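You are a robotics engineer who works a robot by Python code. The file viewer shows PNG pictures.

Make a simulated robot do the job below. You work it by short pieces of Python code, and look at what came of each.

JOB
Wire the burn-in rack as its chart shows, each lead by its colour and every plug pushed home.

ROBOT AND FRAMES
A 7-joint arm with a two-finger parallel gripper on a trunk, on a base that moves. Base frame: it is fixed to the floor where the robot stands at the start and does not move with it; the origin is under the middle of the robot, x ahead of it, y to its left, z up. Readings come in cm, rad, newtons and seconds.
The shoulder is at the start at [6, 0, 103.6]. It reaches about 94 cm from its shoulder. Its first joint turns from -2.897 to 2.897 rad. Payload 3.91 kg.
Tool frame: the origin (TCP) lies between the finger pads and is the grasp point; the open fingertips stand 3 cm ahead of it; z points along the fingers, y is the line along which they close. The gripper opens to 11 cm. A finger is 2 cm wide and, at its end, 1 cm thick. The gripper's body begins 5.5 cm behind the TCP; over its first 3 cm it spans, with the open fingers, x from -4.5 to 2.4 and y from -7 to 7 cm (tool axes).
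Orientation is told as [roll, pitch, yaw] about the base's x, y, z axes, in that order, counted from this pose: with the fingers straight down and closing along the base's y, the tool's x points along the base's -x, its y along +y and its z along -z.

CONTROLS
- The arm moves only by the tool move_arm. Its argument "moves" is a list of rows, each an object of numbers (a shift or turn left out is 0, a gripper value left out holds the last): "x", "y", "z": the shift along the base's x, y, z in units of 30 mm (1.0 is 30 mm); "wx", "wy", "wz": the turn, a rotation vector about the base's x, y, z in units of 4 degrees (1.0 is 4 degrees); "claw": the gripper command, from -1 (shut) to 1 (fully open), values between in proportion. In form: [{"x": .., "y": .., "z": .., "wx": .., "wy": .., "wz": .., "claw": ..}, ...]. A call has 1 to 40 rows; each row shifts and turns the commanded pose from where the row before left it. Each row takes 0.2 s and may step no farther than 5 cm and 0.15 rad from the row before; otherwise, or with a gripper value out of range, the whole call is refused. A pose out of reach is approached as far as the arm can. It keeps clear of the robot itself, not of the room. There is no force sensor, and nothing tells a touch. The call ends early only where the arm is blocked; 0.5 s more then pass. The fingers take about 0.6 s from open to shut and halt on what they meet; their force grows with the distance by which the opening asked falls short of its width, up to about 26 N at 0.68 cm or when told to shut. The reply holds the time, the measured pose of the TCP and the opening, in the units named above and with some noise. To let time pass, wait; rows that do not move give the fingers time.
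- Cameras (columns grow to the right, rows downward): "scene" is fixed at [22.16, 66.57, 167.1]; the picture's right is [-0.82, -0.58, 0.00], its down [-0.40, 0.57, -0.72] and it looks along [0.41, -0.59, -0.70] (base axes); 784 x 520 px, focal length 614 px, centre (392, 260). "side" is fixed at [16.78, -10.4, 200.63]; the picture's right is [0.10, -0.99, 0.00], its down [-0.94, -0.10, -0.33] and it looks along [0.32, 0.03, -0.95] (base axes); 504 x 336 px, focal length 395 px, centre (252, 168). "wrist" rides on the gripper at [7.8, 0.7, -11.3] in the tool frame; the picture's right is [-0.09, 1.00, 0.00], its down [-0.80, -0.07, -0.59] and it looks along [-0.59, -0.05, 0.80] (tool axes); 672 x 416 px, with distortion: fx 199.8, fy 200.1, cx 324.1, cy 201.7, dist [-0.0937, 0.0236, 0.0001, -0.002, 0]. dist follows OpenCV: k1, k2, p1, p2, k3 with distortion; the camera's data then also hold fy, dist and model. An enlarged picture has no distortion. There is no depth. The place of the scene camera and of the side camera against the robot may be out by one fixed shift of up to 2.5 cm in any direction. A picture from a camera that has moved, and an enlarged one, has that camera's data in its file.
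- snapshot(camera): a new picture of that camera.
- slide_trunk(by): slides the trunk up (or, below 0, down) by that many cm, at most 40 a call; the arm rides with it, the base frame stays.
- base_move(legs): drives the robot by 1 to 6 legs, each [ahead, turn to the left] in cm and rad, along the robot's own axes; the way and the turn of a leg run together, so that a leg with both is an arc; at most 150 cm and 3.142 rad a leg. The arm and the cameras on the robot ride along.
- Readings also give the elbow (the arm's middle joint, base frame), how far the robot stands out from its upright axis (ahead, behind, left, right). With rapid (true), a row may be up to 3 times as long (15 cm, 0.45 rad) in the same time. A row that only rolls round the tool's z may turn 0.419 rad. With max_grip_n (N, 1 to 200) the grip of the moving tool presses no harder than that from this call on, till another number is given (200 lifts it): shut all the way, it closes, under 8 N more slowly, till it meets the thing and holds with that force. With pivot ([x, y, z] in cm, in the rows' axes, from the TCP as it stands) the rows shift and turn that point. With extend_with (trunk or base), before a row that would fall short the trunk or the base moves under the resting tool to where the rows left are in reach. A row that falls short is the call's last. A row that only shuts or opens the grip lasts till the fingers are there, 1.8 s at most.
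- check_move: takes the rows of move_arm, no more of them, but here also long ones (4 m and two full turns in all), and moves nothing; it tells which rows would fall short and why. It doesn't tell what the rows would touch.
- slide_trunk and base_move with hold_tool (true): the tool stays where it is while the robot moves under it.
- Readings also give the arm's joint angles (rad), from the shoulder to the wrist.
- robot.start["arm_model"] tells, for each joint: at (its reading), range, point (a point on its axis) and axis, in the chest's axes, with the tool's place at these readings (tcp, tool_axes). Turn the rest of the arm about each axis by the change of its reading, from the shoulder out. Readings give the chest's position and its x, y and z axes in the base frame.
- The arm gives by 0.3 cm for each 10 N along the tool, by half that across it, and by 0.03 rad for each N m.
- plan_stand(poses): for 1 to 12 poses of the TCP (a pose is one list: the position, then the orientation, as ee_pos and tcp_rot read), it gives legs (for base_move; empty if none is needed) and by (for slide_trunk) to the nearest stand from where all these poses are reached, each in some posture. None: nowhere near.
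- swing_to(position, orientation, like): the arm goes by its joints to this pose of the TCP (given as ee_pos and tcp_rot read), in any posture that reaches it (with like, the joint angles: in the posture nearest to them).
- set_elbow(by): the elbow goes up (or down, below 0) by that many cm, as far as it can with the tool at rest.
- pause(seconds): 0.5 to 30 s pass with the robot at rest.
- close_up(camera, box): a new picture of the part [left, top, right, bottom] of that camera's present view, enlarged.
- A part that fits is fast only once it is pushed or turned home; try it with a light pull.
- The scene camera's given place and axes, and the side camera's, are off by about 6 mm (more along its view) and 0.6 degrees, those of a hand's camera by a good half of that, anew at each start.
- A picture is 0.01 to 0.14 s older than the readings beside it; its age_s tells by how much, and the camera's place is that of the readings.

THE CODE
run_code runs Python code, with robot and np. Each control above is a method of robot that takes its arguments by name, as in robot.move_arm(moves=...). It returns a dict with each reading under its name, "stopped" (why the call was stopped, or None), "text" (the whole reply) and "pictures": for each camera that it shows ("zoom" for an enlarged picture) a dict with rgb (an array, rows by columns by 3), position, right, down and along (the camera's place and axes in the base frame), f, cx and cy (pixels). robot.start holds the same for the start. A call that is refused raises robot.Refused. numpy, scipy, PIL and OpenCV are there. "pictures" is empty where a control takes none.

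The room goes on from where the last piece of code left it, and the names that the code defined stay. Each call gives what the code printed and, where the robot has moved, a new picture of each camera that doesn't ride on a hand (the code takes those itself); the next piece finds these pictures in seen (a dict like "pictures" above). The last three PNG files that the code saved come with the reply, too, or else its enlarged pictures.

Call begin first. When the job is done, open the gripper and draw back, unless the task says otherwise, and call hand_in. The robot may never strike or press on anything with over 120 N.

Request:
begin()

```text
The code runs in /workdir/runs/start0.
time_s: 0.0
ee_pos: [20.25, -27.35, 114.21]
tcp_rot: [0.0, -0.001, 0.0]
gripper_width: 10.99
joint angles: [-0.133, -0.4, -0.927, 2.07, -0.326, 1.333, -0.675]
elbow: [-6.27, -4.71, 139.1]
trunk travel left (down, up): [-48.1, 12.9]
robot x, y, heading: [-0.15, 0.55, -0.0]
stands out: [25.7, 25.0, 25.8, 34.4]
chest position: [-0.07, -0.06, 103.65]
chest axes: [[1.0, 0.0, 0.0], [0.0, 1.0, 0.0], [0.0, 0.0, 1.0]]
at 0 s; pictures: scene, side
```

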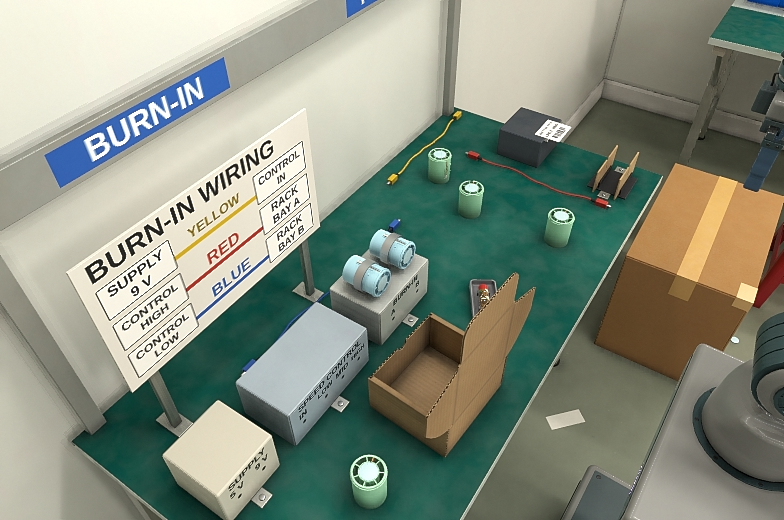

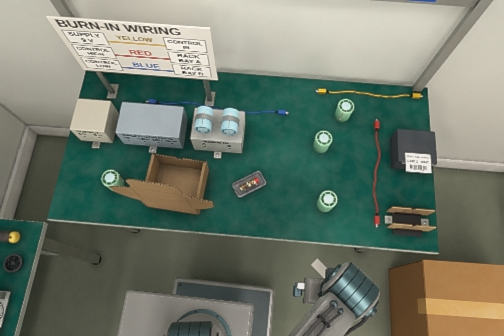

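```python
from PIL import Image
print(robot.start.keys())
print({k:v for k,v in robot.start.items() if k not in('pictures',)})
def sv(p,name): Image.fromarray(p['rgb']).save(name)
r=robot.close_up(camera='scene',box=[150,260,450,520]); sv(r['pictures']['zoom'],'a.png'); print({k:v for k,v in r['pictures']['zoom'].items() if k!='rgb'})
r=robot.close_up(camera='side',box=[60,70,300,230]); sv(r['pictures']['zoom'],'b.png')
r=robot.close_up(camera='side',box=[250,70,490,230]); sv(r['pictures']['zoom'],'c.png')
```

```text
dict_keys(['stopped', 'text', 'time_s', 'ee_pos', 'tcp_rot', 'gripper_width', 'joint angles', 'elbow', 'trunk travel left (down, up)', 'robot x, y, heading', 'stands out', 'chest position', 'chest axes', 'pictures', 'arm_model'])
{'stopped': None, 'text': 'time_s: 0.0\nee_pos: [20.25, -27.35, 114.21]\ntcp_rot: [0.0, -0.001, 0.0]\ngripper_width: 10.99\njoint angles: [-0.133, -0.4, -0.927, 2.07, -0.326, 1.333, -0.675]\nelbow: [-6.27, -4.71, 139.1]\ntrunk travel left (down, up): [-48.1, 12.9]\nrobot x, y, heading: [-0.15, 0.55, -0.0]\nstands out: [25.7, 25.0, 25.8, 34.4]\nchest position: [-0.07, -0.06, 103.65]\nchest axes: [[1.0, 0.0, 0.0], [0.0, 1.0, 0.0], [0.0, 0.0, 1.0]]', 'time_s': 0.0, 'ee_pos': [20.25, -27.35, 114.21], 'tcp_rot': [0.0, -0.001, 0.0], 'gripper_width': 10.99, 'joint angles': [-0.133, -0.4, -0.927, 2.07, -0.326, 1.333, -0.675], 'elbow': [-6.27, -4.71, 139.1], 'trunk travel left (down, up)': [-48.1, 12.9], 'robot x, y, heading': [-0.15, 0.55, -0.0], 'stands out': [25.7, 25.0, 25.8, 34.4], 'chest position': [-0.07, -0.06, 103.65], 'chest axes': [[1.0, 0.0, 0.0], [0.0, 1.0, 0.0], [0.0, 0.0, 1.0]], 'arm_model': {'at': [-0.13299, -0.40038, -0.92729, 2.06909, -0.32638, 1.33413, -0.67492], 'range': [[-2.86234, 2.86234], [-1.46608, 2.05949], [-2.56563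, 2.56563], [0.03491, 2.56563], [-2.86234, 2.86234], [-2.00713, 2.00713], [-3.00197, 3.00197]], 'point': [[6.0, 0.0, -15.99], [6.0, 0.0, 0.01], [1.6, -0.59, 10.5], [-6.21, -4.68, 35.88], [2.19, -12.96, 36.74], [20.25, -27.42, 31.15], [20.25, -27.41, 24.15]], 'axis': [[0.0, 0.0, -1.0], [-0.1326, 0.9912, 0.0], [-0.3863, -0.0517, 0.9209], [0.6507, 0.6924, 0.3118], [0.7589, -0.6074, -0.2348], [0.6249, 0.7807, 0.0001], [-0.0001, 0.0002, -1.0]], 'slides': [False, False, False, False, False, False, False], 'tcp': [20.25, -27.41, 10.65], 'tool_axes': [[-1.0, 0.0, 0.0001], [0.0, 1.0, 0.0002], [-0.0001, 0.0002, -1.0]]}}
{'position': array([ 22.16,  66.57, 167.1 ]), 'right': array([-0.8165, -0.5774,  0.    ]), 'down': array([-0.4018,  0.5682, -0.7181]), 'along': array([ 0.4147, -0.5863, -0.6959]), 'f': 1227.7, 'cx': 576.0, 'cy': 0.0, 'age_s': 0.058}
at 0 s; pictures: a.png, b.png, c.png
```

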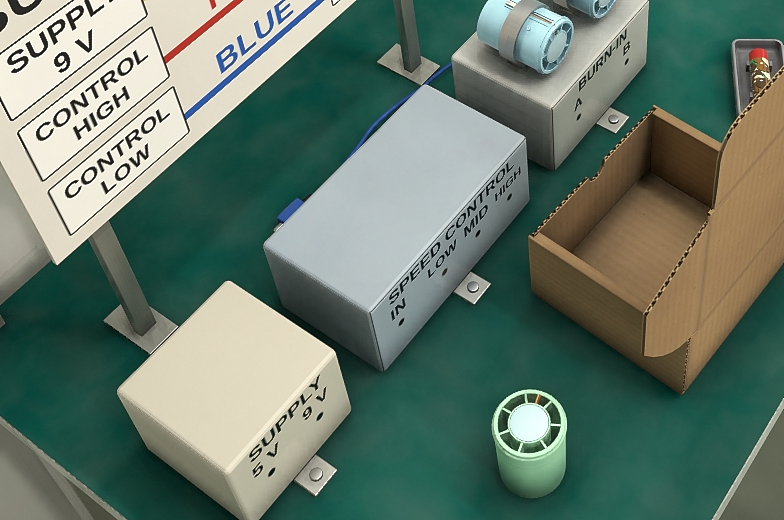

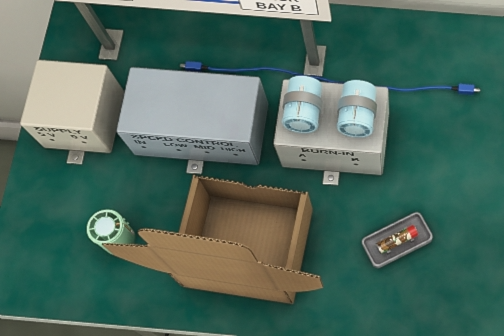

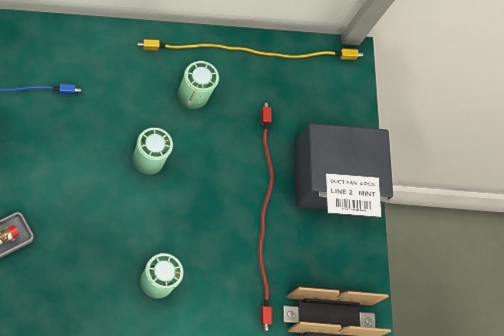

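```python
import cv2
r=robot.close_up(camera='scene',box=[50,90,350,400]); sv(r['pictures']['zoom'],'a.png')
r=robot.close_up(camera='side',box=[40,5,240,100]); sv(r['pictures']['zoom'],'b.png')
r=robot.close_up(camera='scene',box=[320,200,560,470]); sv(r['pictures']['zoom'],'c.png')
for c in ['scene','side']:
    print({k:v for k,v in robot.start['pictures'][c].items() if k!='rgb'})
```

```text
{'position': array([ 22.16,  66.57, 167.1 ]), 'right': array([-0.8165, -0.5774,  0.    ]), 'down': array([-0.4018,  0.5682, -0.7181]), 'along': array([ 0.4147, -0.5863, -0.6959]), 'f': 613.9, 'cx': 392.0, 'cy': 260.0, 'age_s': 0.058}
{'position': array([ 16.78, -10.4 , 200.63]), 'right': array([ 0.103 , -0.9947,  0.    ]), 'down': array([-0.9405, -0.0974, -0.3256]), 'along': array([ 0.3239,  0.0336, -0.9455]), 'f': 395.3, 'cx': 252.0, 'cy': 168.0, 'age_s': 0.04}
at 0 s; pictures: a.png, b.png, c.png
```

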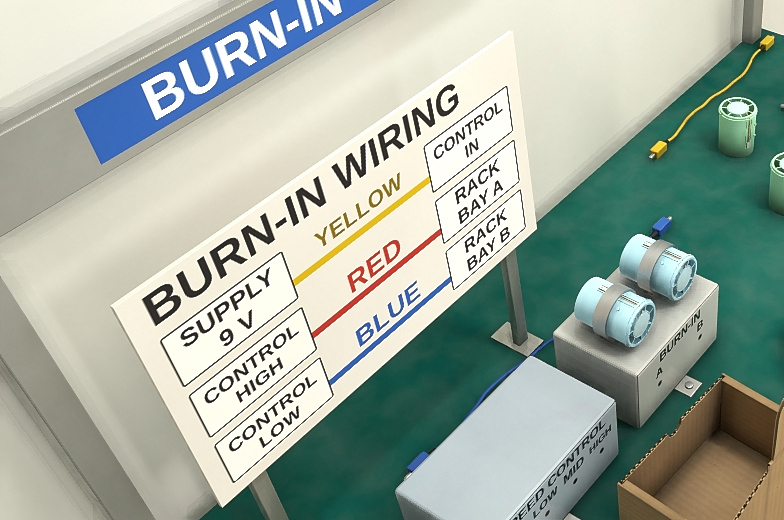

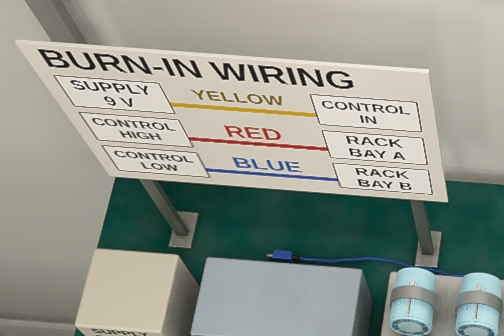

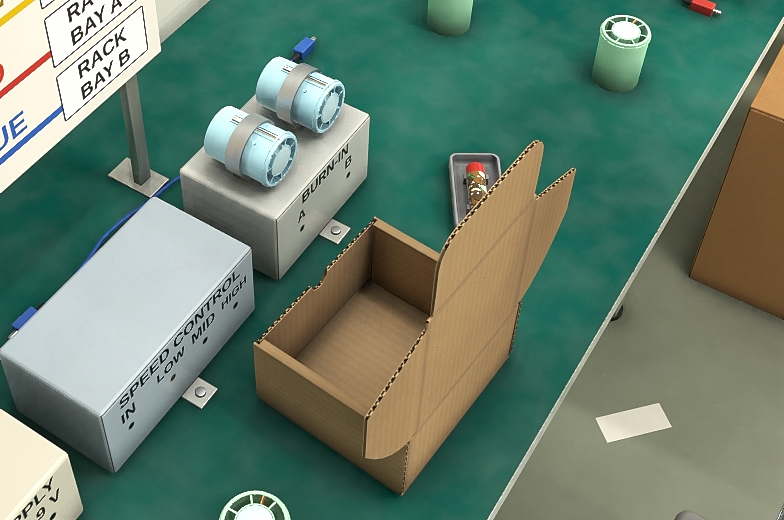

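```python
def ray(p,u,v):
    if 'dist' in p and p.get('dist') is not None and np.any(p['dist']):
        K=np.array([[p['f'],0,p['cx']],[0,p.get('fy',p['f']),p['cy']],[0,0,1.]])
        x,y=cv2.undistortPointsIter(np.array([[[u,v]]],float),K,np.array(p['dist'],float),None,None,(3,100,1e-9))[0,0]
    else:
        x=(u-p['cx'])/p['f']; y=(v-p['cy'])/p.get('fy',p['f'])
    d=np.array(p['along'])+x*np.array(p['right'])+y*np.array(p['down'])
    return np.array(p['position'],float),d/np.linalg.norm(d)
def tri(*obs):
    A=np.zeros((3,3));b=np.zeros(3);R=[]
    for p,u,v in obs:
        o,d=ray(p,u,v);M=np.eye(3)-np.outer(d,d);A+=M;b+=M@o;R.append((o,M))
    X=np.linalg.solve(A,b)
    return X,[round(float(np.linalg.norm(M@(X-o))),2) for o,M in R]
def onz(p,u,v,z):
    o,d=ray(p,u,v);return o+d*(z-o[2])/d[2]
def proj(p,X):
    X=np.array(X,float)-p['position'];x=X@p['right']/(X@p['along']);y=X@p['down']/(X@p['along'])
    if p.get('dist') is not None:
        k1,k2,p1,p2,k3=p['dist'];r2=x*x+y*y;s=1+k1*r2+k2*r2*r2+k3*r2**3
        x,y=x*s+2*p1*x*y+p2*(r2+2*x*x),y*s+p1*(r2+2*y*y)+2*p2*x*y
    return np.array([p['cx']+p['f']*x,p['cy']+p.get('fy',p['f'])*y])
np.set_printoptions(precision=2,suppress=True,linewidth=150)
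S0=robot.start['pictures']['scene'];D0=robot.start['pictures']['side']
pts={'y1':((392,180),(322,91)),'y2':((457,116),(416,96)),'r1':((473,155),(377,125)),'r2':((602,203),(377,220)),'b2':((395,224),(282,113)),
'fan1':((439,153),(346,105)),'fan2':((471,187),(324,137)),'fan3':((561,215),(328,200)),'fan4':((369,468),(110,177)),
'screw_sup':((262,497),(96,145)),'screw_ctl':((340,403),(153,149)),'screw_rack':((412,319),(218,154)),'tablecorner':((661,177),(438,252))}
for k,(a,b) in pts.items(): print(k,*tri((S0,*a),(D0,*b)))
```

```text
y1 [ 88.05 -27.04  81.6 ] [0.33, 0.33]
y2 [ 89.35 -58.69  82.25] [0.62, 0.62]
r1 [ 77.04 -45.53  82.35] [0.58, 0.58]
r2 [ 44.92 -45.44  82.78] [0.37, 0.37]
b2 [ 78.04 -14.07  82.28] [0.4, 0.4]
fan1 [ 79.9  -33.93  88.33] [0.44, 0.44]
fan2 [ 68.03 -27.49  88.14] [0.31, 0.31]
fan3 [ 48.32 -29.5   88.44] [0.63, 0.63]
fan4 [48.06 35.38 88.39] [0.01, 0.01]
screw_sup [60.18 45.07 81.59] [0.02, 0.02]
screw_ctl [60.8  26.42 81.53] [0.04, 0.04]
screw_rack [61.11  5.2  81.82] [0.01, 0.01]
tablecorner [ 37.48 -63.69  81.88] [0.5, 0.5]
at 0 s; pictures: none, as the robot has not moved
```

```python
from scipy.spatial.transform import Rotation as Ro
R0=np.diag([-1.,1,-1])
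def Rt(rpy): return Ro.from_euler('xyz',rpy).as_matrix()@R0
def rpy_of(R): return Ro.from_matrix(R@R0.T).as_euler('xyz')
ST={'r':robot.start}
def upd(r,show=False):
    ST['r']=r
    if r.get('stopped'): print('STOPPED',r['stopped'])
    if show: print(r['text'])
    return r
def pos(): return np.array(ST['r']['ee_pos'],float)
def rot(): return np.array(ST['r']['tcp_rot'],float)
def rows_to(p0,r0,p1,r1,step=3.0,astep=0.1,claw=None):
    d=np.array(p1,float)-p0; w=Ro.from_matrix(Rt(r1)@Rt(r0).T).as_rotvec()
    n=int(max(1,np.ceil(np.linalg.norm(d)/step),np.ceil(np.linalg.norm(w)/astep)))
    row=dict(zip(['x','y','z','wx','wy','wz'],[float(a) for a in np.r_[d/n/3,np.degrees(w)/n/4]]))
    if claw is not None: row['claw']=claw
    return [dict(row) for _ in range(n)]
def st():
    r=ST['r'];print('t',r['time_s'],'pos',r['ee_pos'],'rot',r['tcp_rot'],'w',r['gripper_width'],'q',r['joint angles'],'elb',r['elbow'],'base',r['robot x, y, heading'],'chest',r['chest position'])
def go(p,r=None,step=3.0,astep=0.1,claw=None,**kw):
    r=rot() if r is None else r
    rows=rows_to(pos(),rot(),p,r,step,astep,claw)
    for i in range(0,len(rows),40):
        o=upd(robot.move_arm(moves=rows[i:i+40],**kw))
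        if o.get('stopped'): print(o['text']);break
    return o
def chk(p,r):
    print(robot.check_move(moves=rows_to(pos(),rot(),p,r,8,0.3))['text'])
def snap(name=None,cam='wrist',s=1):
    r=robot.snapshot(camera=cam);p=r['pictures'][cam]
    if name:
        im=Image.fromarray(p['rgb'])
        if s!=1: im=im.resize((int(im.width*s),int(im.height*s)),Image.BICUBIC)
        im.save(name)
    return p
def zoom(cam,box,name=None):
    r=robot.close_up(camera=cam,box=[float(b) for b in box]);p=r['pictures']['zoom']
    if name: sv(p,name)
    return p
r=robot.snapshot(camera='wrist');print(r.keys());print({k:v for k,v in r['pictures']['wrist'].items() if k!='rgb'})
sv(r['pictures']['wrist'],'a.png')
chk([45,-20,118],[0,0,0])
chk([45,20,122],[0,0,0])
print(robot.plan_stand(poses=[[88,-27,85,0,0,0]])['text'])
print(robot.plan_stand(poses=[[78,-14,85,0,0,1.57]])['text'])
print(robot.plan_stand(poses=[[58,42,87,0,0,0],[58,0,87,0,0,0]])['text'])
```

```text
dict_keys(['stopped', 'text', 'taken', 'pictures'])
{'position': array([ 12.3 , -26.9 , 125.59]), 'right': array([0.09, 1.  , 0.  ]), 'down': array([ 0.8 , -0.07,  0.59]), 'along': array([ 0.59, -0.05, -0.8 ]), 'f': 199.8, 'cx': 324.1, 'cy': 201.7, 'fy': 200.1, 'dist': array([-0.09,  0.02,  0.  , -0.  ,  0.  ]), 'model': 'radial', 'age_s': 0.027}
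every row is in reach
every row is in reach
legs: [[0.0, -0.464], [33.54, 0.0], [0.0, 0.464]]
by: -20.0
legs: [[15.0, 0.0]]
by: 0.0
legs: [[0.0, 0.785], [10.61, 0.0], [0.0, -0.785]]
by: 0.0
at 0 s; pictures: scene, side, a.png
```

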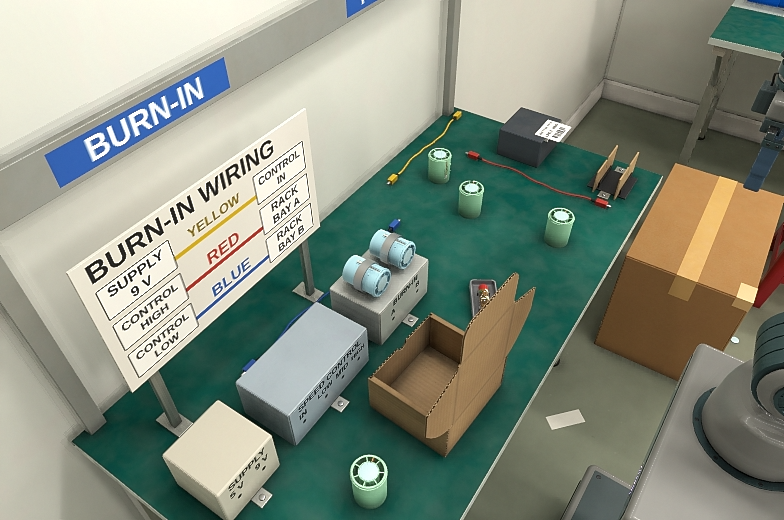

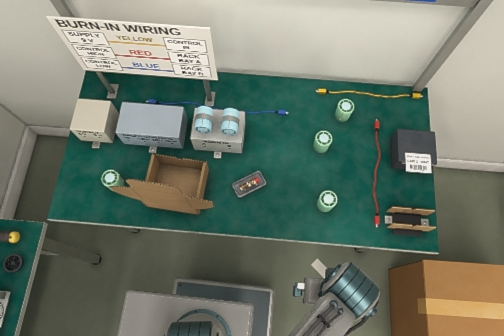

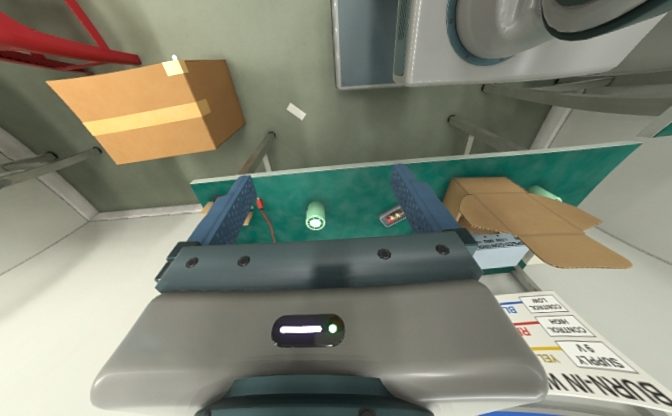

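```python
Za=zoom('scene',[350,260,560,470],'a.png');Zb=zoom('side',[90,130,230,223],'b.png')
Zc=zoom('side',[65,90,255,165],'c.png')
```

```text
at 0 s; pictures: a.png, b.png, c.png
```

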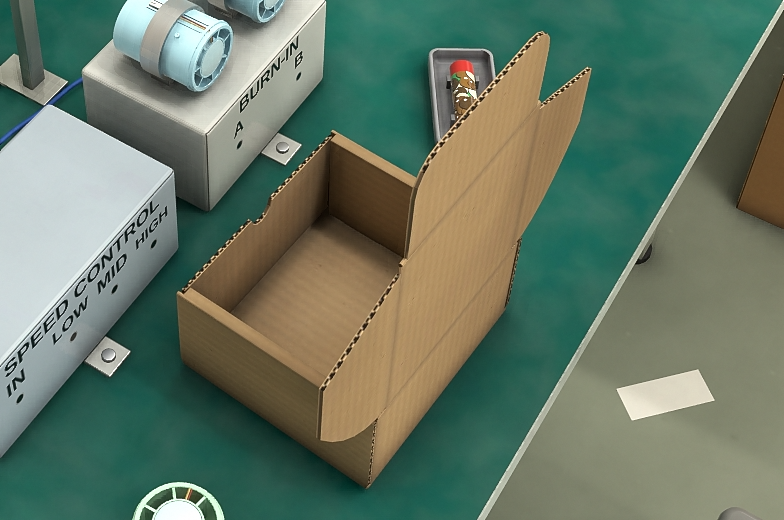

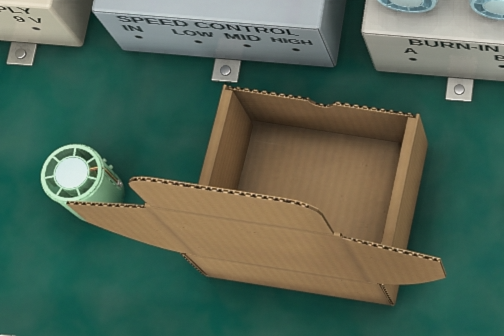

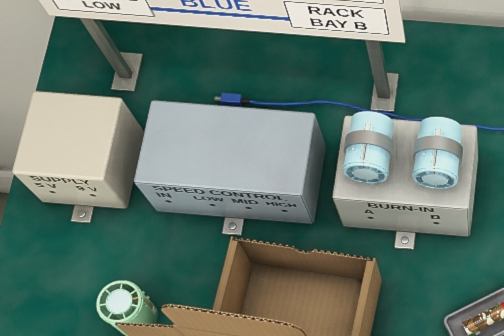

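```python
pts={'IN':((20,399),(133,37)),'LOW':((73,337),(198,42)),'MID':((115,289),(247,46)),'HIGH':((153,244),(296,50)),'A':((239,144),(412,56)),
'ctFL':((179,293),(224,86)),'ctFR':((333,131),(420,114)),'ctBLbot':((367,487),(208,277)),'ctBRbot':((507,307),(395,304)),'earL':((320,390),(67,203)),'earR':((590,68),(441,258)),'lidtopR':((545,33),(315,205)),'lidtopL':((420,170),(135,179)),'foldR':((540,103),(335,234)),'foldL':((403,262),(145,205)),'screw':((108,355),(226,70))}
for k,(a,b) in pts.items(): print(k,*tri((Za,*a),(Zb,*b)))
pts={'B':((299,76),(436,223)),'ctlTR':((174,170),(318,192)),'ctlTRback':((52,105),(314,113)),'rackTL':((205,134),(333,195))}
for k,(a,b) in pts.items(): print(k,*tri((Za,*a),(Zc,*b)))
print('9V',tri((S0,262,468),(Zc,92,195)))
for k,(a,b) in {'chartTL':((68,272),(46,15)),'chartTR':((304,108),(210,26)),'chartBL':((132,392),(83,69)),'chartBR':((318,224),(218,80))}.items(): print(k,*tri((S0,*a),(D0,*b)))
```

```text
IN [61.34 33.87 85.65] [0.02, 0.02]
LOW [61.77 28.33 85.03] [0.04, 0.04]
MID [61.84 23.97 85.06] [0.06, 0.06]
HIGH [62.   19.66 84.99] [0.12, 0.12]
A [62.31  9.39 85.22] [0.04, 0.04]
ctFL [56.48 24.03 89.11] [0.06, 0.06]
ctFR [55.85  7.36 88.92] [0.14, 0.14]
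ctBLbot [41.92 24.55 81.38] [0.19, 0.19]
ctBRbot [41.13  8.21 81.65] [0.13, 0.13]
earL [42.39 30.51 99.9 ] [0.11, 0.11]
earR [ 41.08   2.51 100.01] [0.11, 0.11]
lidtopR [ 41.63  10.23 109.1 ] [0.1, 0.1]
lidtopL [ 42.16  22.51 109.36] [0.15, 0.15]
foldR [ 41.24   9.77 103.32] [0.11, 0.11]
foldL [ 41.97  23.6  103.24] [0.11, 0.11]
screw [60.69 26.47 81.57] [0.05, 0.05]
B [62.33  1.48 85.18] [0.19, 0.19]
ctlTR [63.55 15.42 87.59] [0.09, 0.09]
ctlTRback [72.68 17.02 89.69] [0.07, 0.07]
rackTL [62.51 13.16 89.79] [0.03, 0.03]
9V (array([61.54, 42.87, 85.1 ]), [0.03, 0.03])
chartTL [ 79.64  48.18 118.84] [0.36, 0.36]
chartTR [ 80.82   6.75 119.01] [0.05, 0.05]
chartBL [79.07 48.15 95.72] [0.26, 0.26]
chartBR [80.25  6.63 95.73] [0.4, 0.4]
at 0 s; pictures: none, as the robot has not moved
```

```python
go([44,-42,112],[0,0,0]);st()
W1=snap('a.png',s=1.5)
go([44,-42,99],[0,0,0]);st()
W2=snap('b.png',s=1.5)
c=proj(W2,[45,-45.4,82]);print(c)
Z2=zoom('wrist',[c[0]-56,c[1]-35,c[0]+56,c[1]+35],'c.png');print({k:v for k,v in Z2.items() if k!='rgb'})
```

```text
t 2.5 pos [43.87, -42.07, 111.89] rot [0.001, 0.001, -0.002] w 10.99 q [0.29, 0.665, -0.97, 1.251, 0.534, 1.489, -1.192] elb [28.9, -10.41, 132.15] base [-0.15, 0.55, -0.0] chest [-0.09, -0.05, 103.63]
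t 4.1 pos [44.23, -41.96, 99.18] rot [0.0, -0.001, 0.0] w 10.99 q [0.265, 0.773, -0.923, 1.482, 0.639, 1.206, -1.281] elb [32.65, -10.42, 129.17] base [-0.15, 0.55, -0.0] chest [0.13, -0.01, 103.65]
[301.7  134.33]
{'position': array([ 36.27, -41.4 , 110.52]), 'right': array([ 0.09,  1.  , -0.  ]), 'down': array([ 0.8 , -0.07,  0.59]), 'along': array([ 0.59, -0.05, -0.8 ]), 'f': 1130.2, 'cx': 467.1, 'cy': 599.4, 'age_s': 0.044}
at 4 s; pictures: scene, side, a.png, b.png, c.png
```

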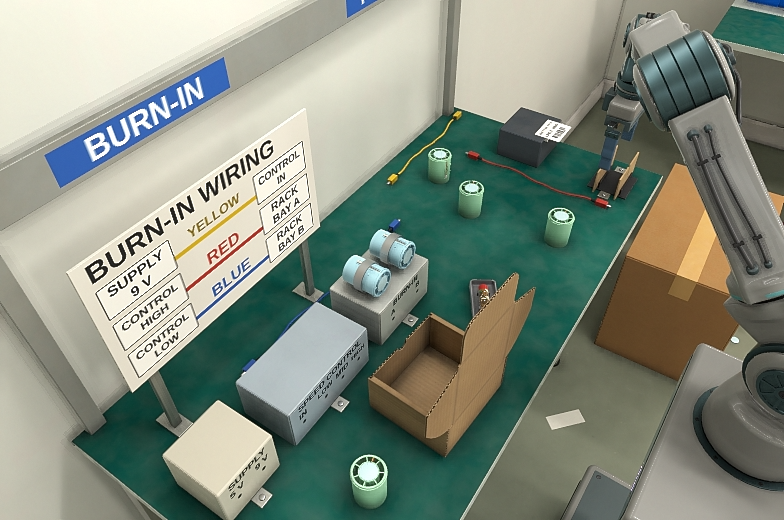

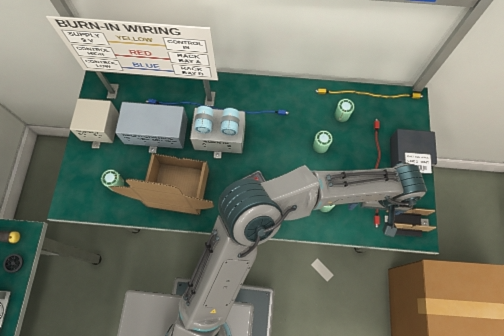

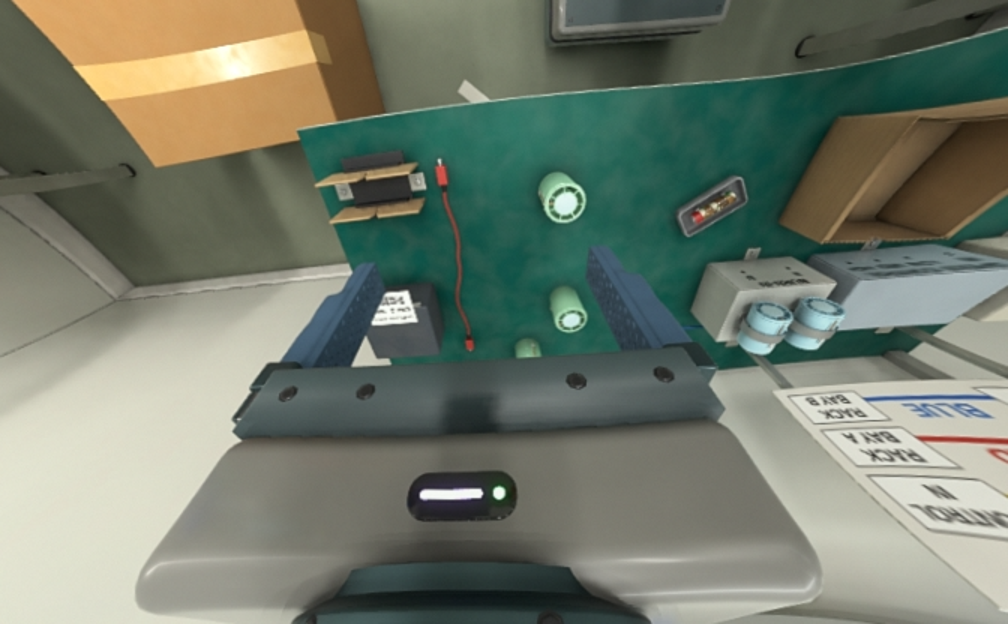

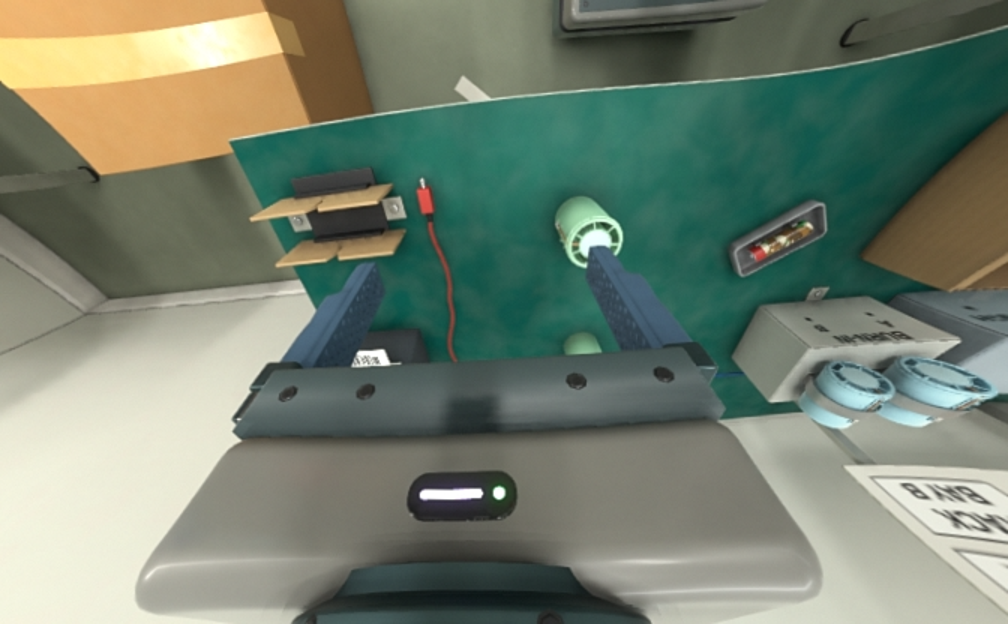

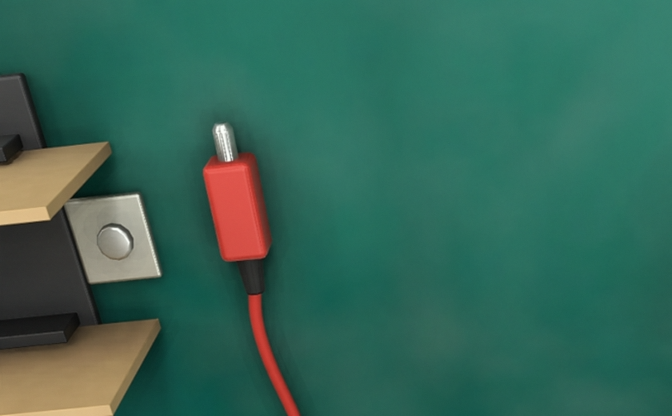

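```python
np.set_printoptions(precision=3,suppress=True,linewidth=150)
for i in range(5):
    r=robot.snapshot(camera='wrist');p=r['pictures']['wrist'];print(p['position'],p['along'],p['right'],r['taken'])
print(r['text'])
for i in range(5):
    upd(robot.pause(seconds=0.5));st()
for k,(a,b) in {'plug':((442,174),(426,199)),'screwL':((418,182),(395,208)),'fan3':((564,201),(595,244)),'corner':((298,129),(230,141)),'rackscrew':((752,254),(817,294)),'B':((747,271),(808,320)),'A':((789,267),(870,314))}.items():
    print(k,*tri((W1,(a[0]+.5)/1.5-.5,(a[1]+.5)/1.5-.5),(W2,(b[0]+.5)/1.5-.5,(b[1]+.5)/1.5-.5)))
```

```text
[ 36.27 -41.4  110.52] [ 0.591 -0.053 -0.805] [ 0.089  0.996 -0.   ] 
[ 36.27 -41.4  110.52] [ 0.591 -0.053 -0.805] [ 0.089  0.996 -0.   ] 
[ 36.27 -41.4  110.52] [ 0.591 -0.053 -0.805] [ 0.089  0.996 -0.   ] 
[ 36.27 -41.4  110.52] [ 0.591 -0.053 -0.805] [ 0.089  0.996 -0.   ] 
[ 36.27 -41.4  110.52] [ 0.591 -0.053 -0.805] [ 0.089  0.996 -0.   ] 
taken
t 4.6 pos [44.22, -41.96, 99.19] rot [0.0, -0.001, 0.0] w 10.99 q [0.265, 0.773, -0.923, 1.482, 0.639, 1.206, -1.281] elb [32.65, -10.42, 129.17] base [-0.15, 0.55, -0.0] chest [0.13, -0.0, 103.65]
t 5.1 pos [44.22, -41.96, 99.2] rot [0.0, -0.001, 0.0] w 10.99 q [0.265, 0.773, -0.923, 1.482, 0.639, 1.206, -1.281] elb [32.65, -10.42, 129.17] base [-0.15, 0.55, -0.0] chest [0.13, -0.0, 103.65]
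t 5.6 pos [44.22, -41.96, 99.2] rot [0.0, -0.001, 0.0] w 10.99 q [0.265, 0.773, -0.923, 1.482, 0.639, 1.206, -1.281] elb [32.65, -10.42, 129.17] base [-0.15, 0.55, -0.0] chest [0.13, -0.0, 103.65]
t 6.2 pos [44.22, -41.96, 99.19] rot [0.0, -0.001, 0.0] w 10.99 q [0.265, 0.773, -0.923, 1.482, 0.639, 1.206, -1.281] elb [32.65, -10.42, 129.17] base [-0.15, 0.55, -0.0] chest [0.13, -0.0, 103.65]
t 6.7 pos [44.22, -41.96, 99.19] rot [0.0, -0.001, 0.0] w 10.99 q [0.265, 0.773, -0.923, 1.482, 0.639, 1.206, -1.281] elb [32.65, -10.42, 129.17] base [-0.15, 0.55, -0.0] chest [0.13, -0.0, 103.65]
plug [ 44.801 -48.026  81.154] [0.1, 0.1]
screwL [ 45.824 -51.795  79.748] [0.11, 0.11]
fan3 [ 48.121 -32.84   86.81 ] [0.14, 0.14]
corner [ 37.361 -65.812  80.294] [0.01, 0.01]
rackscrew [62.077  3.337 78.852] [0.11, 0.11]
B [63.734  0.522 81.969] [0.43, 0.43]
A [62.899  7.353 82.672] [0.22, 0.22]
at 7 s; pictures: scene, side
```

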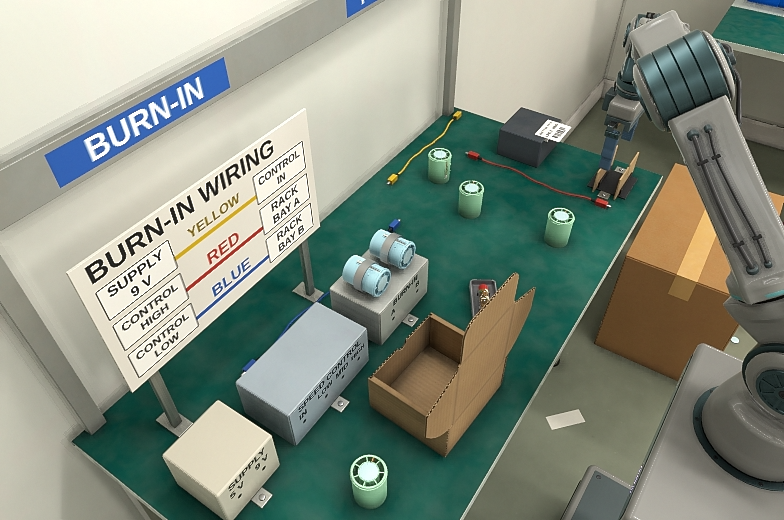

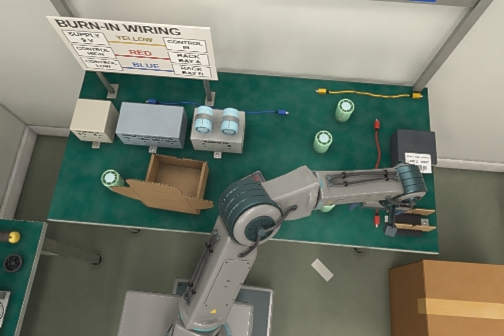

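```python
np.set_printoptions(precision=2,suppress=True,linewidth=150)
from PIL import ImageDraw
def tag(p):
    p['tp']=pos();p['tR']=Rt(rot());return p
def look(X,half=56,name=None):
    upd(robot.pause(seconds=0.5))
    w=snap();c=proj(w,X);h=half*416/672
    c=np.clip(c,[half,h],[672-half,416-h])
    z=tag(zoom('wrist',[c[0]-half,c[1]-h,c[0]+half,c[1]+h],name));return z
def sheet(ps,name,cols=2):
    ims=[p['rgb'] if isinstance(p,dict) else p for p in ps]
    while len(ims)%cols: ims.append(np.zeros_like(ims[0]))
    Image.fromarray(np.vstack([np.hstack(ims[i:i+cols]) for i in range(0,len(ims),cols)])).save(name)
CAL=[]
T=[45,-50,80.5]
for p,r in [([45,-48,96],[0,0,0]),([45,-48,96],[0,0,-1.2]),([45,-48,96],[0,0,-2.4]),([45,-48,96],[0,0,0.9])]:
    if r[2]>0: go(p,[0,0,-0.8])
    go(p,r);st();CAL.append(look(T))
sheet(CAL,'a.png')
```

```text
t 7.7 pos [44.94, -48.15, 95.96] rot [0.001, 0.001, 0.0] w 10.99 q [0.438, 0.915, -0.848, 1.271, 0.677, 1.246, -1.295] elb [33.57, -15.98, 124.8] base [-0.15, 0.55, -0.0] chest [0.11, 0.03, 103.66]
t 11.2 pos [44.99, -47.83, 95.88] rot [-0.001, -0.001, -1.195] w 10.99 q [0.342, 1.009, -1.077, 1.283, 0.873, 1.335, -0.197] elb [35.93, -14.14, 122.0] base [-0.15, 0.55, -0.0] chest [-0.07, -0.07, 103.42]
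t 14.7 pos [45.01, -48.24, 96.01] rot [0.004, 0.006, -2.41] w 10.99 q [0.304, 1.1, -1.237, 1.278, 1.025, 1.421, 0.949] elb [37.85, -13.87, 119.74] base [-0.15, 0.55, -0.0] chest [0.03, -0.04, 103.72]
t 23.1 pos [44.98, -48.21, 95.86] rot [-0.004, -0.003, 0.898] w 10.99 q [0.52, 0.853, -0.67, 1.271, 0.532, 1.192, -2.112] elb [31.58, -17.3, 126.3] base [-0.15, 0.55, -0.0] chest [-0.06, -0.12, 103.44]
at 24 s; pictures: scene, side, a.png
```

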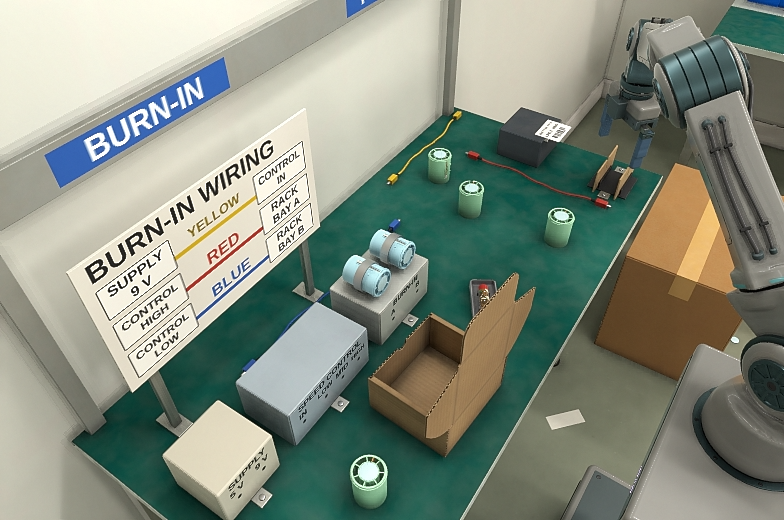

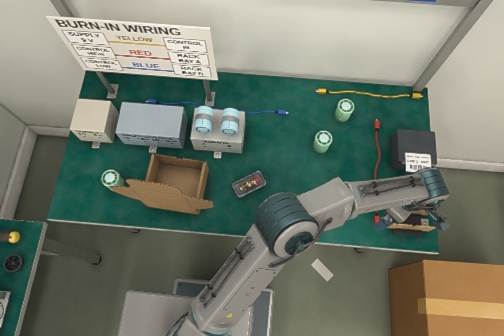

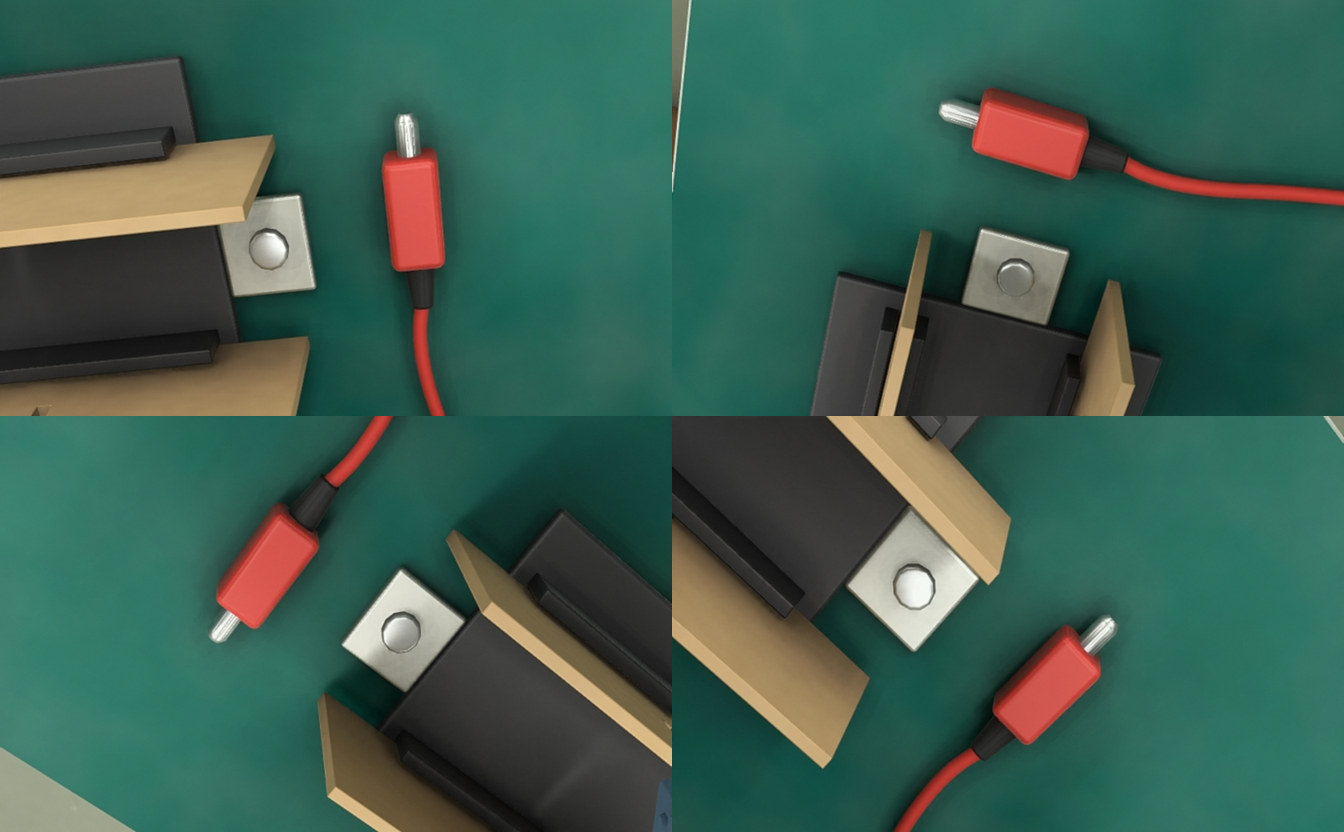

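```python
for p,r in [([42,-46,94],[0,-0.5,0]),([46,-46,96],[0,0.4,0]),([43,-42,93],[-0.4,0,0]),([44,-46,108],[0,0,0])]:
    go(p,r);st();CAL.append(look(T))
sheet(CAL[4:],'a.png')
```

```text
t 26.3 pos [42.09, -46.06, 94.1] rot [-0.005, -0.495, 0.004] w 10.99 q [0.607, 0.684, -0.623, 1.712, 1.115, 0.932, -1.824] elb [26.63, -16.93, 130.84] base [-0.15, 0.55, -0.0] chest [-0.05, -0.12, 103.45]
t 29.0 pos [46.14, -46.0, 95.95] rot [0.003, 0.4, -0.004] w 10.99 q [0.374, 1.084, -0.934, 1.016, 0.45, 1.548, -1.1] elb [36.85, -15.2, 119.19] base [-0.15, 0.55, -0.0] chest [-0.1, -0.11, 103.4]
t 31.2 pos [42.77, -41.94, 92.98] rot [-0.406, 0.006, 0.002] w 10.99 q [0.059, 0.764, -0.958, 1.822, 0.592, 0.579, -1.232] elb [33.7, -4.93, 129.51] base [-0.15, 0.55, -0.0] chest [-0.08, -0.1, 103.4]
t 33.6 pos [44.09, -46.05, 108.11] rot [0.005, 0.0, -0.003] w 10.99 q [0.403, 0.757, -0.904, 1.185, 0.578, 1.454, -1.223] elb [30.25, -13.56, 129.72] base [-0.15, 0.55, -0.0] chest [0.06, 0.02, 103.63]
at 34 s; pictures: scene, side, a.png
```

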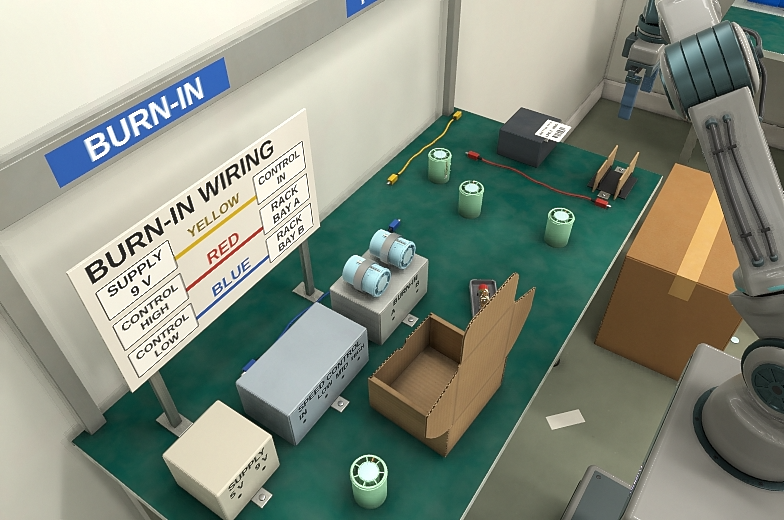

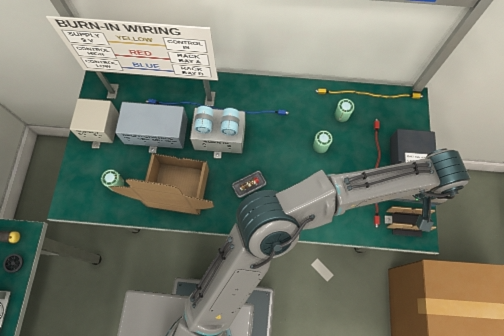

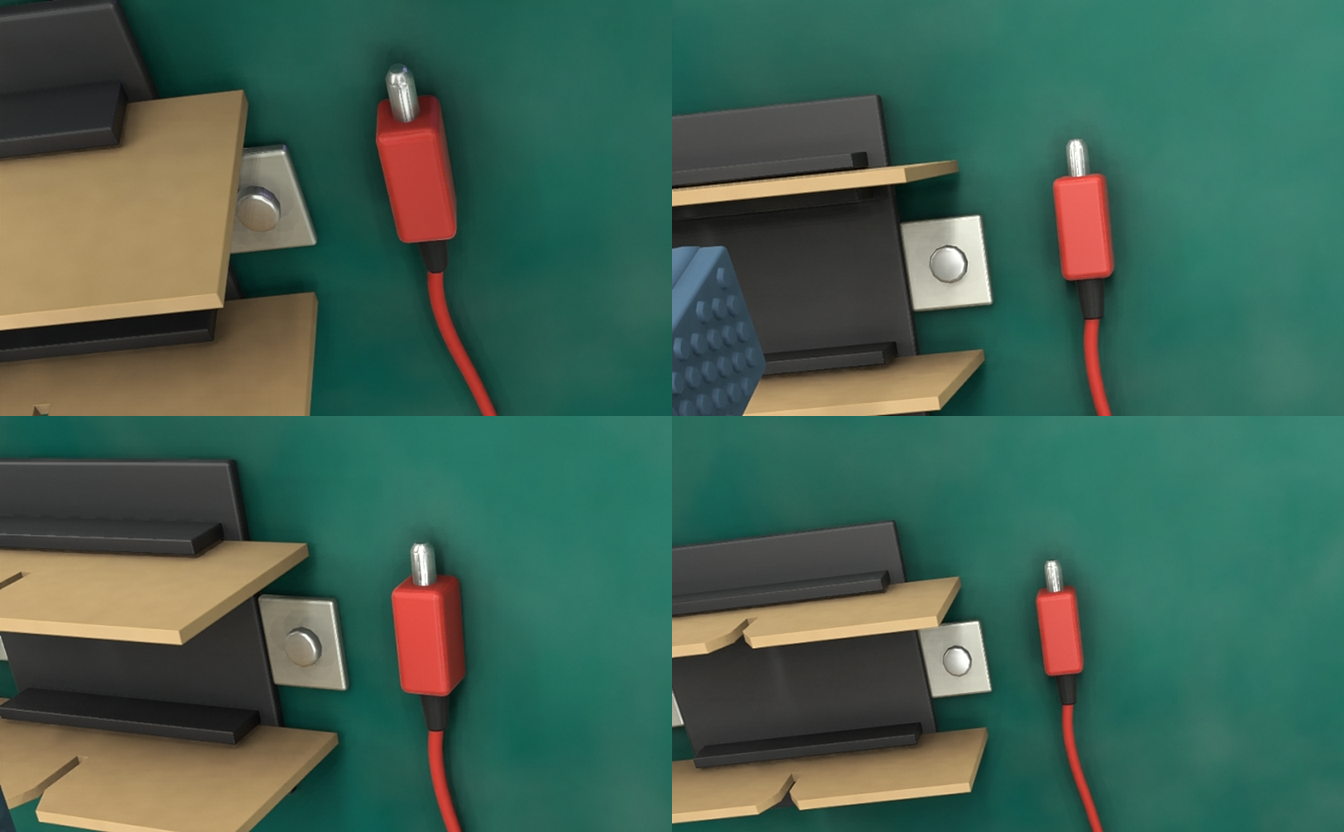

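```python
from scipy.optimize import least_squares
OBS={'screw':[(269,249),(344,277),(401,217),(242,172),(258,212),(276,264),(300,232),(285,245)],
'corner':[(316,289),(397,251),(401,153),(243,235),(316,243),(320,304),(348,274),(319,275)],
'tip':[(405,115),(267,110),(212,224),(442,202),(399,69),(404,139),(422,128),(380,145)],
'relief':[(421,308),(454,163),(331,65),(306,336),(435,269),(420,318),(436,314),(396,288)]}
def camtool(p):
    Rc=np.c_[p['right'],p['down'],p['along']]
    return p['tR'].T@(p['position']-p['tp']),p['tR'].T@Rc
for p in CAL: a,b=camtool(p);print(a,b[:,2].round(4),p['f'],p['cx'],p['cy'])
for k,o in OBS.items(): print(k,*tri(*[(p,*uv) for p,uv in zip(CAL,o)]))
def corr(p,x):
    Rc=np.c_[p['right'],p['down'],p['along']]
    U,_,Vt=np.linalg.svd(Rc);Rc=U@Vt
    q=dict(p);q['position']=p['position']+Rc@x[:3];R2=Rc@Ro.from_rotvec(x[3:6]).as_matrix()
    q['right'],q['down'],q['along']=R2.T;return q
def res(x):
    e=[]
    for j,(k,o) in enumerate(OBS.items()):
        for p,uv in zip(CAL,o): e+=list(proj(corr(p,x),x[6+3*j:9+3*j])-uv)
    return np.r_[e,x[:3]/0.3*1.5,x[3:6]/0.006*1.5]
x0=np.r_[np.zeros(6),np.concatenate([tri(*[(p,*uv) for p,uv in zip(CAL,o)])[0] for o in OBS.values()])]
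s=least_squares(res,x0);print(s.x[:3],np.degrees(s.x[3:6]),s.x[6:].reshape(-1,3));print(s.fun[:-6].reshape(4,8,2).mean(0),s.fun[:-6].std())
HC=s.x[:6].copy()
```

```text
[  7.9    0.86 -11.29] [-0.59 -0.05  0.8 ] 1142.8 425.5 618.9
[  7.96   0.59 -11.39] [-0.59 -0.05  0.8 ] 1159.0 356.5 542.8
[  7.85   0.46 -11.25] [-0.59 -0.05  0.8 ] 1142.8 260.0 581.1
[  7.88   0.65 -11.38] [-0.59 -0.05  0.8 ] 1130.2 390.5 684.6
[  8.     0.61 -11.49] [-0.59 -0.05  0.8 ] 1096.8 543.9 753.2
[  8.01   0.8  -11.26] [-0.59 -0.05  0.8 ] 1170.6 489.7 404.5
[  7.9    0.53 -11.44] [-0.59 -0.05  0.8 ] 1160.7 430.1 519.3
[  7.88   0.76 -11.2 ] [-0.59 -0.05  0.8 ] 1120.9 457.4 694.9
screw [ 45.99 -51.97  79.25] [0.09, 0.21, 0.4, 0.18, 0.3, 0.28, 0.18, 0.17]
corner [ 47.14 -51.    78.97] [0.13, 0.24, 0.41, 0.13, 0.31, 0.3, 0.25, 0.19]
tip [ 43.11 -48.31  79.44] [0.14, 0.28, 0.43, 0.15, 0.32, 0.29, 0.23, 0.18]
relief [ 47.7  -48.34  79.48] [0.1, 0.22, 0.41, 0.12, 0.28, 0.25, 0.24, 0.18]
[ 0.09 -0.4   0.72] [0.32 0.14 0.25] [[ 45.91 -51.8   78.67]
 [ 47.05 -50.84  78.4 ]
 [ 43.07 -48.18  78.87]
 [ 47.6  -48.21  78.91]]
[[-5.09 -2.2 ]
 [ 0.36 -1.67]
 [ 2.02 -0.35]
 [ 2.49  3.96]
 [ 0.67  1.  ]
 [-0.75  1.94]
 [-0.13 -2.8 ]
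 [ 0.39 -0.06]] 2.295368686935128
at 34 s; pictures: none, as the robot has not moved
```

```python
CT=np.mean([camtool(p)[0] for p in CAL],0);CR=np.mean([camtool(p)[1] for p in CAL],0)
U,_,Vt=np.linalg.svd(CR);CR=U@Vt
print(CT,CR)
for p in CAL: print(np.degrees(Ro.from_matrix(CR.T@camtool(p)[1]).as_rotvec()))
def mix(p,a):
    q=dict(p);q['position']=(1-a)*p['position']+a*(p['tp']+p['tR']@CT);return q
CAL0=list(CAL)
for a in [0,0.25,0.5,1]:
    CAL=[mix(p,a) for p in CAL0]
    s=least_squares(res,x0);print(a,s.x[:3],np.degrees(s.x[3:6]),s.x[6:].reshape(-1,3)[1],s.fun[:-6].std())
CAL=CAL0
```

```text
[  7.92   0.66 -11.34] [[-0.09 -0.8  -0.59]
 [ 1.   -0.07 -0.05]
 [ 0.   -0.59  0.8 ]]
[0.04 0.07 0.03]
[0.01 0.01 0.1 ]
[ 0.01 -0.13  0.01]
[0.08 0.02 0.01]
[-0.    0.01  0.1 ]
[-0.01 -0.01 -0.05]
[-0.08  0.12 -0.13]
[-0.04 -0.09 -0.06]
0 [ 0.09 -0.4   0.72] [0.32 0.14 0.25] [ 47.05 -50.84  78.4 ] 2.295368686935128
0.25 [ 0.01 -0.42  0.61] [0.22 0.3  0.2 ] [ 47.09 -50.88  78.31] 1.8391622927518994
0.5 [-0.07 -0.44  0.48] [0.12 0.47 0.15] [ 47.13 -50.92  78.22] 1.5750614403482723
1 [-0.22 -0.5   0.21] [-0.09  0.78  0.04] [ 47.22 -51.01  78.02] 1.8544264794241418
at 34 s; pictures: none, as the robot has not moved
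```

```python
def claw(w,n=2,**kw):
    return upd(robot.move_arm(moves=[{'claw':float(np.clip(w/5.5-1,-1,1))}]*n,**kw))
FI=[]
go([52,-42,104],[0,0,0])
for w in [11,1.4]:
    claw(w,3);upd(robot.pause(seconds=0.5));st()
    for sgn in ([-1,1] if w>5 else [0]):
        X=pos()+Rt(rot())@np.array([0,sgn*w/2,1.5])
        FI.append(look(X,50));FI[-1]['w']=ST['r']['gripper_width']
claw(0,3);FI.append(look(pos()+[0,0,-1.5],50));st()
sheet(FI,'a.png')
```

```text
t 36.4 pos [52.16, -41.96, 104.01] rot [0.003, 0.0, -0.002] w 10.99 q [0.307, 0.85, -0.876, 1.134, 0.625, 1.415, -1.086] elb [33.73, -12.15, 126.7] base [-0.15, 0.55, -0.0] chest [0.09, -0.07, 103.74]
t 39.4 pos [52.15, -41.9, 104.02] rot [0.003, 0.0, -0.002] w 1.39 q [0.307, 0.852, -0.874, 1.133, 0.625, 1.415, -1.086] elb [34.05, -11.67, 126.82] base [-0.15, 0.55, -0.0] chest [0.09, -0.07, 103.74]
t 41.3 pos [52.16, -41.91, 104.01] rot [0.003, 0.0, -0.002] w 0.02 q [0.307, 0.852, -0.874, 1.133, 0.627, 1.415, -1.086] elb [34.05, -11.67, 126.82] base [-0.15, 0.55, -0.0] chest [0.09, -0.07, 103.74]
at 41 s; pictures: scene, side, a.png
```

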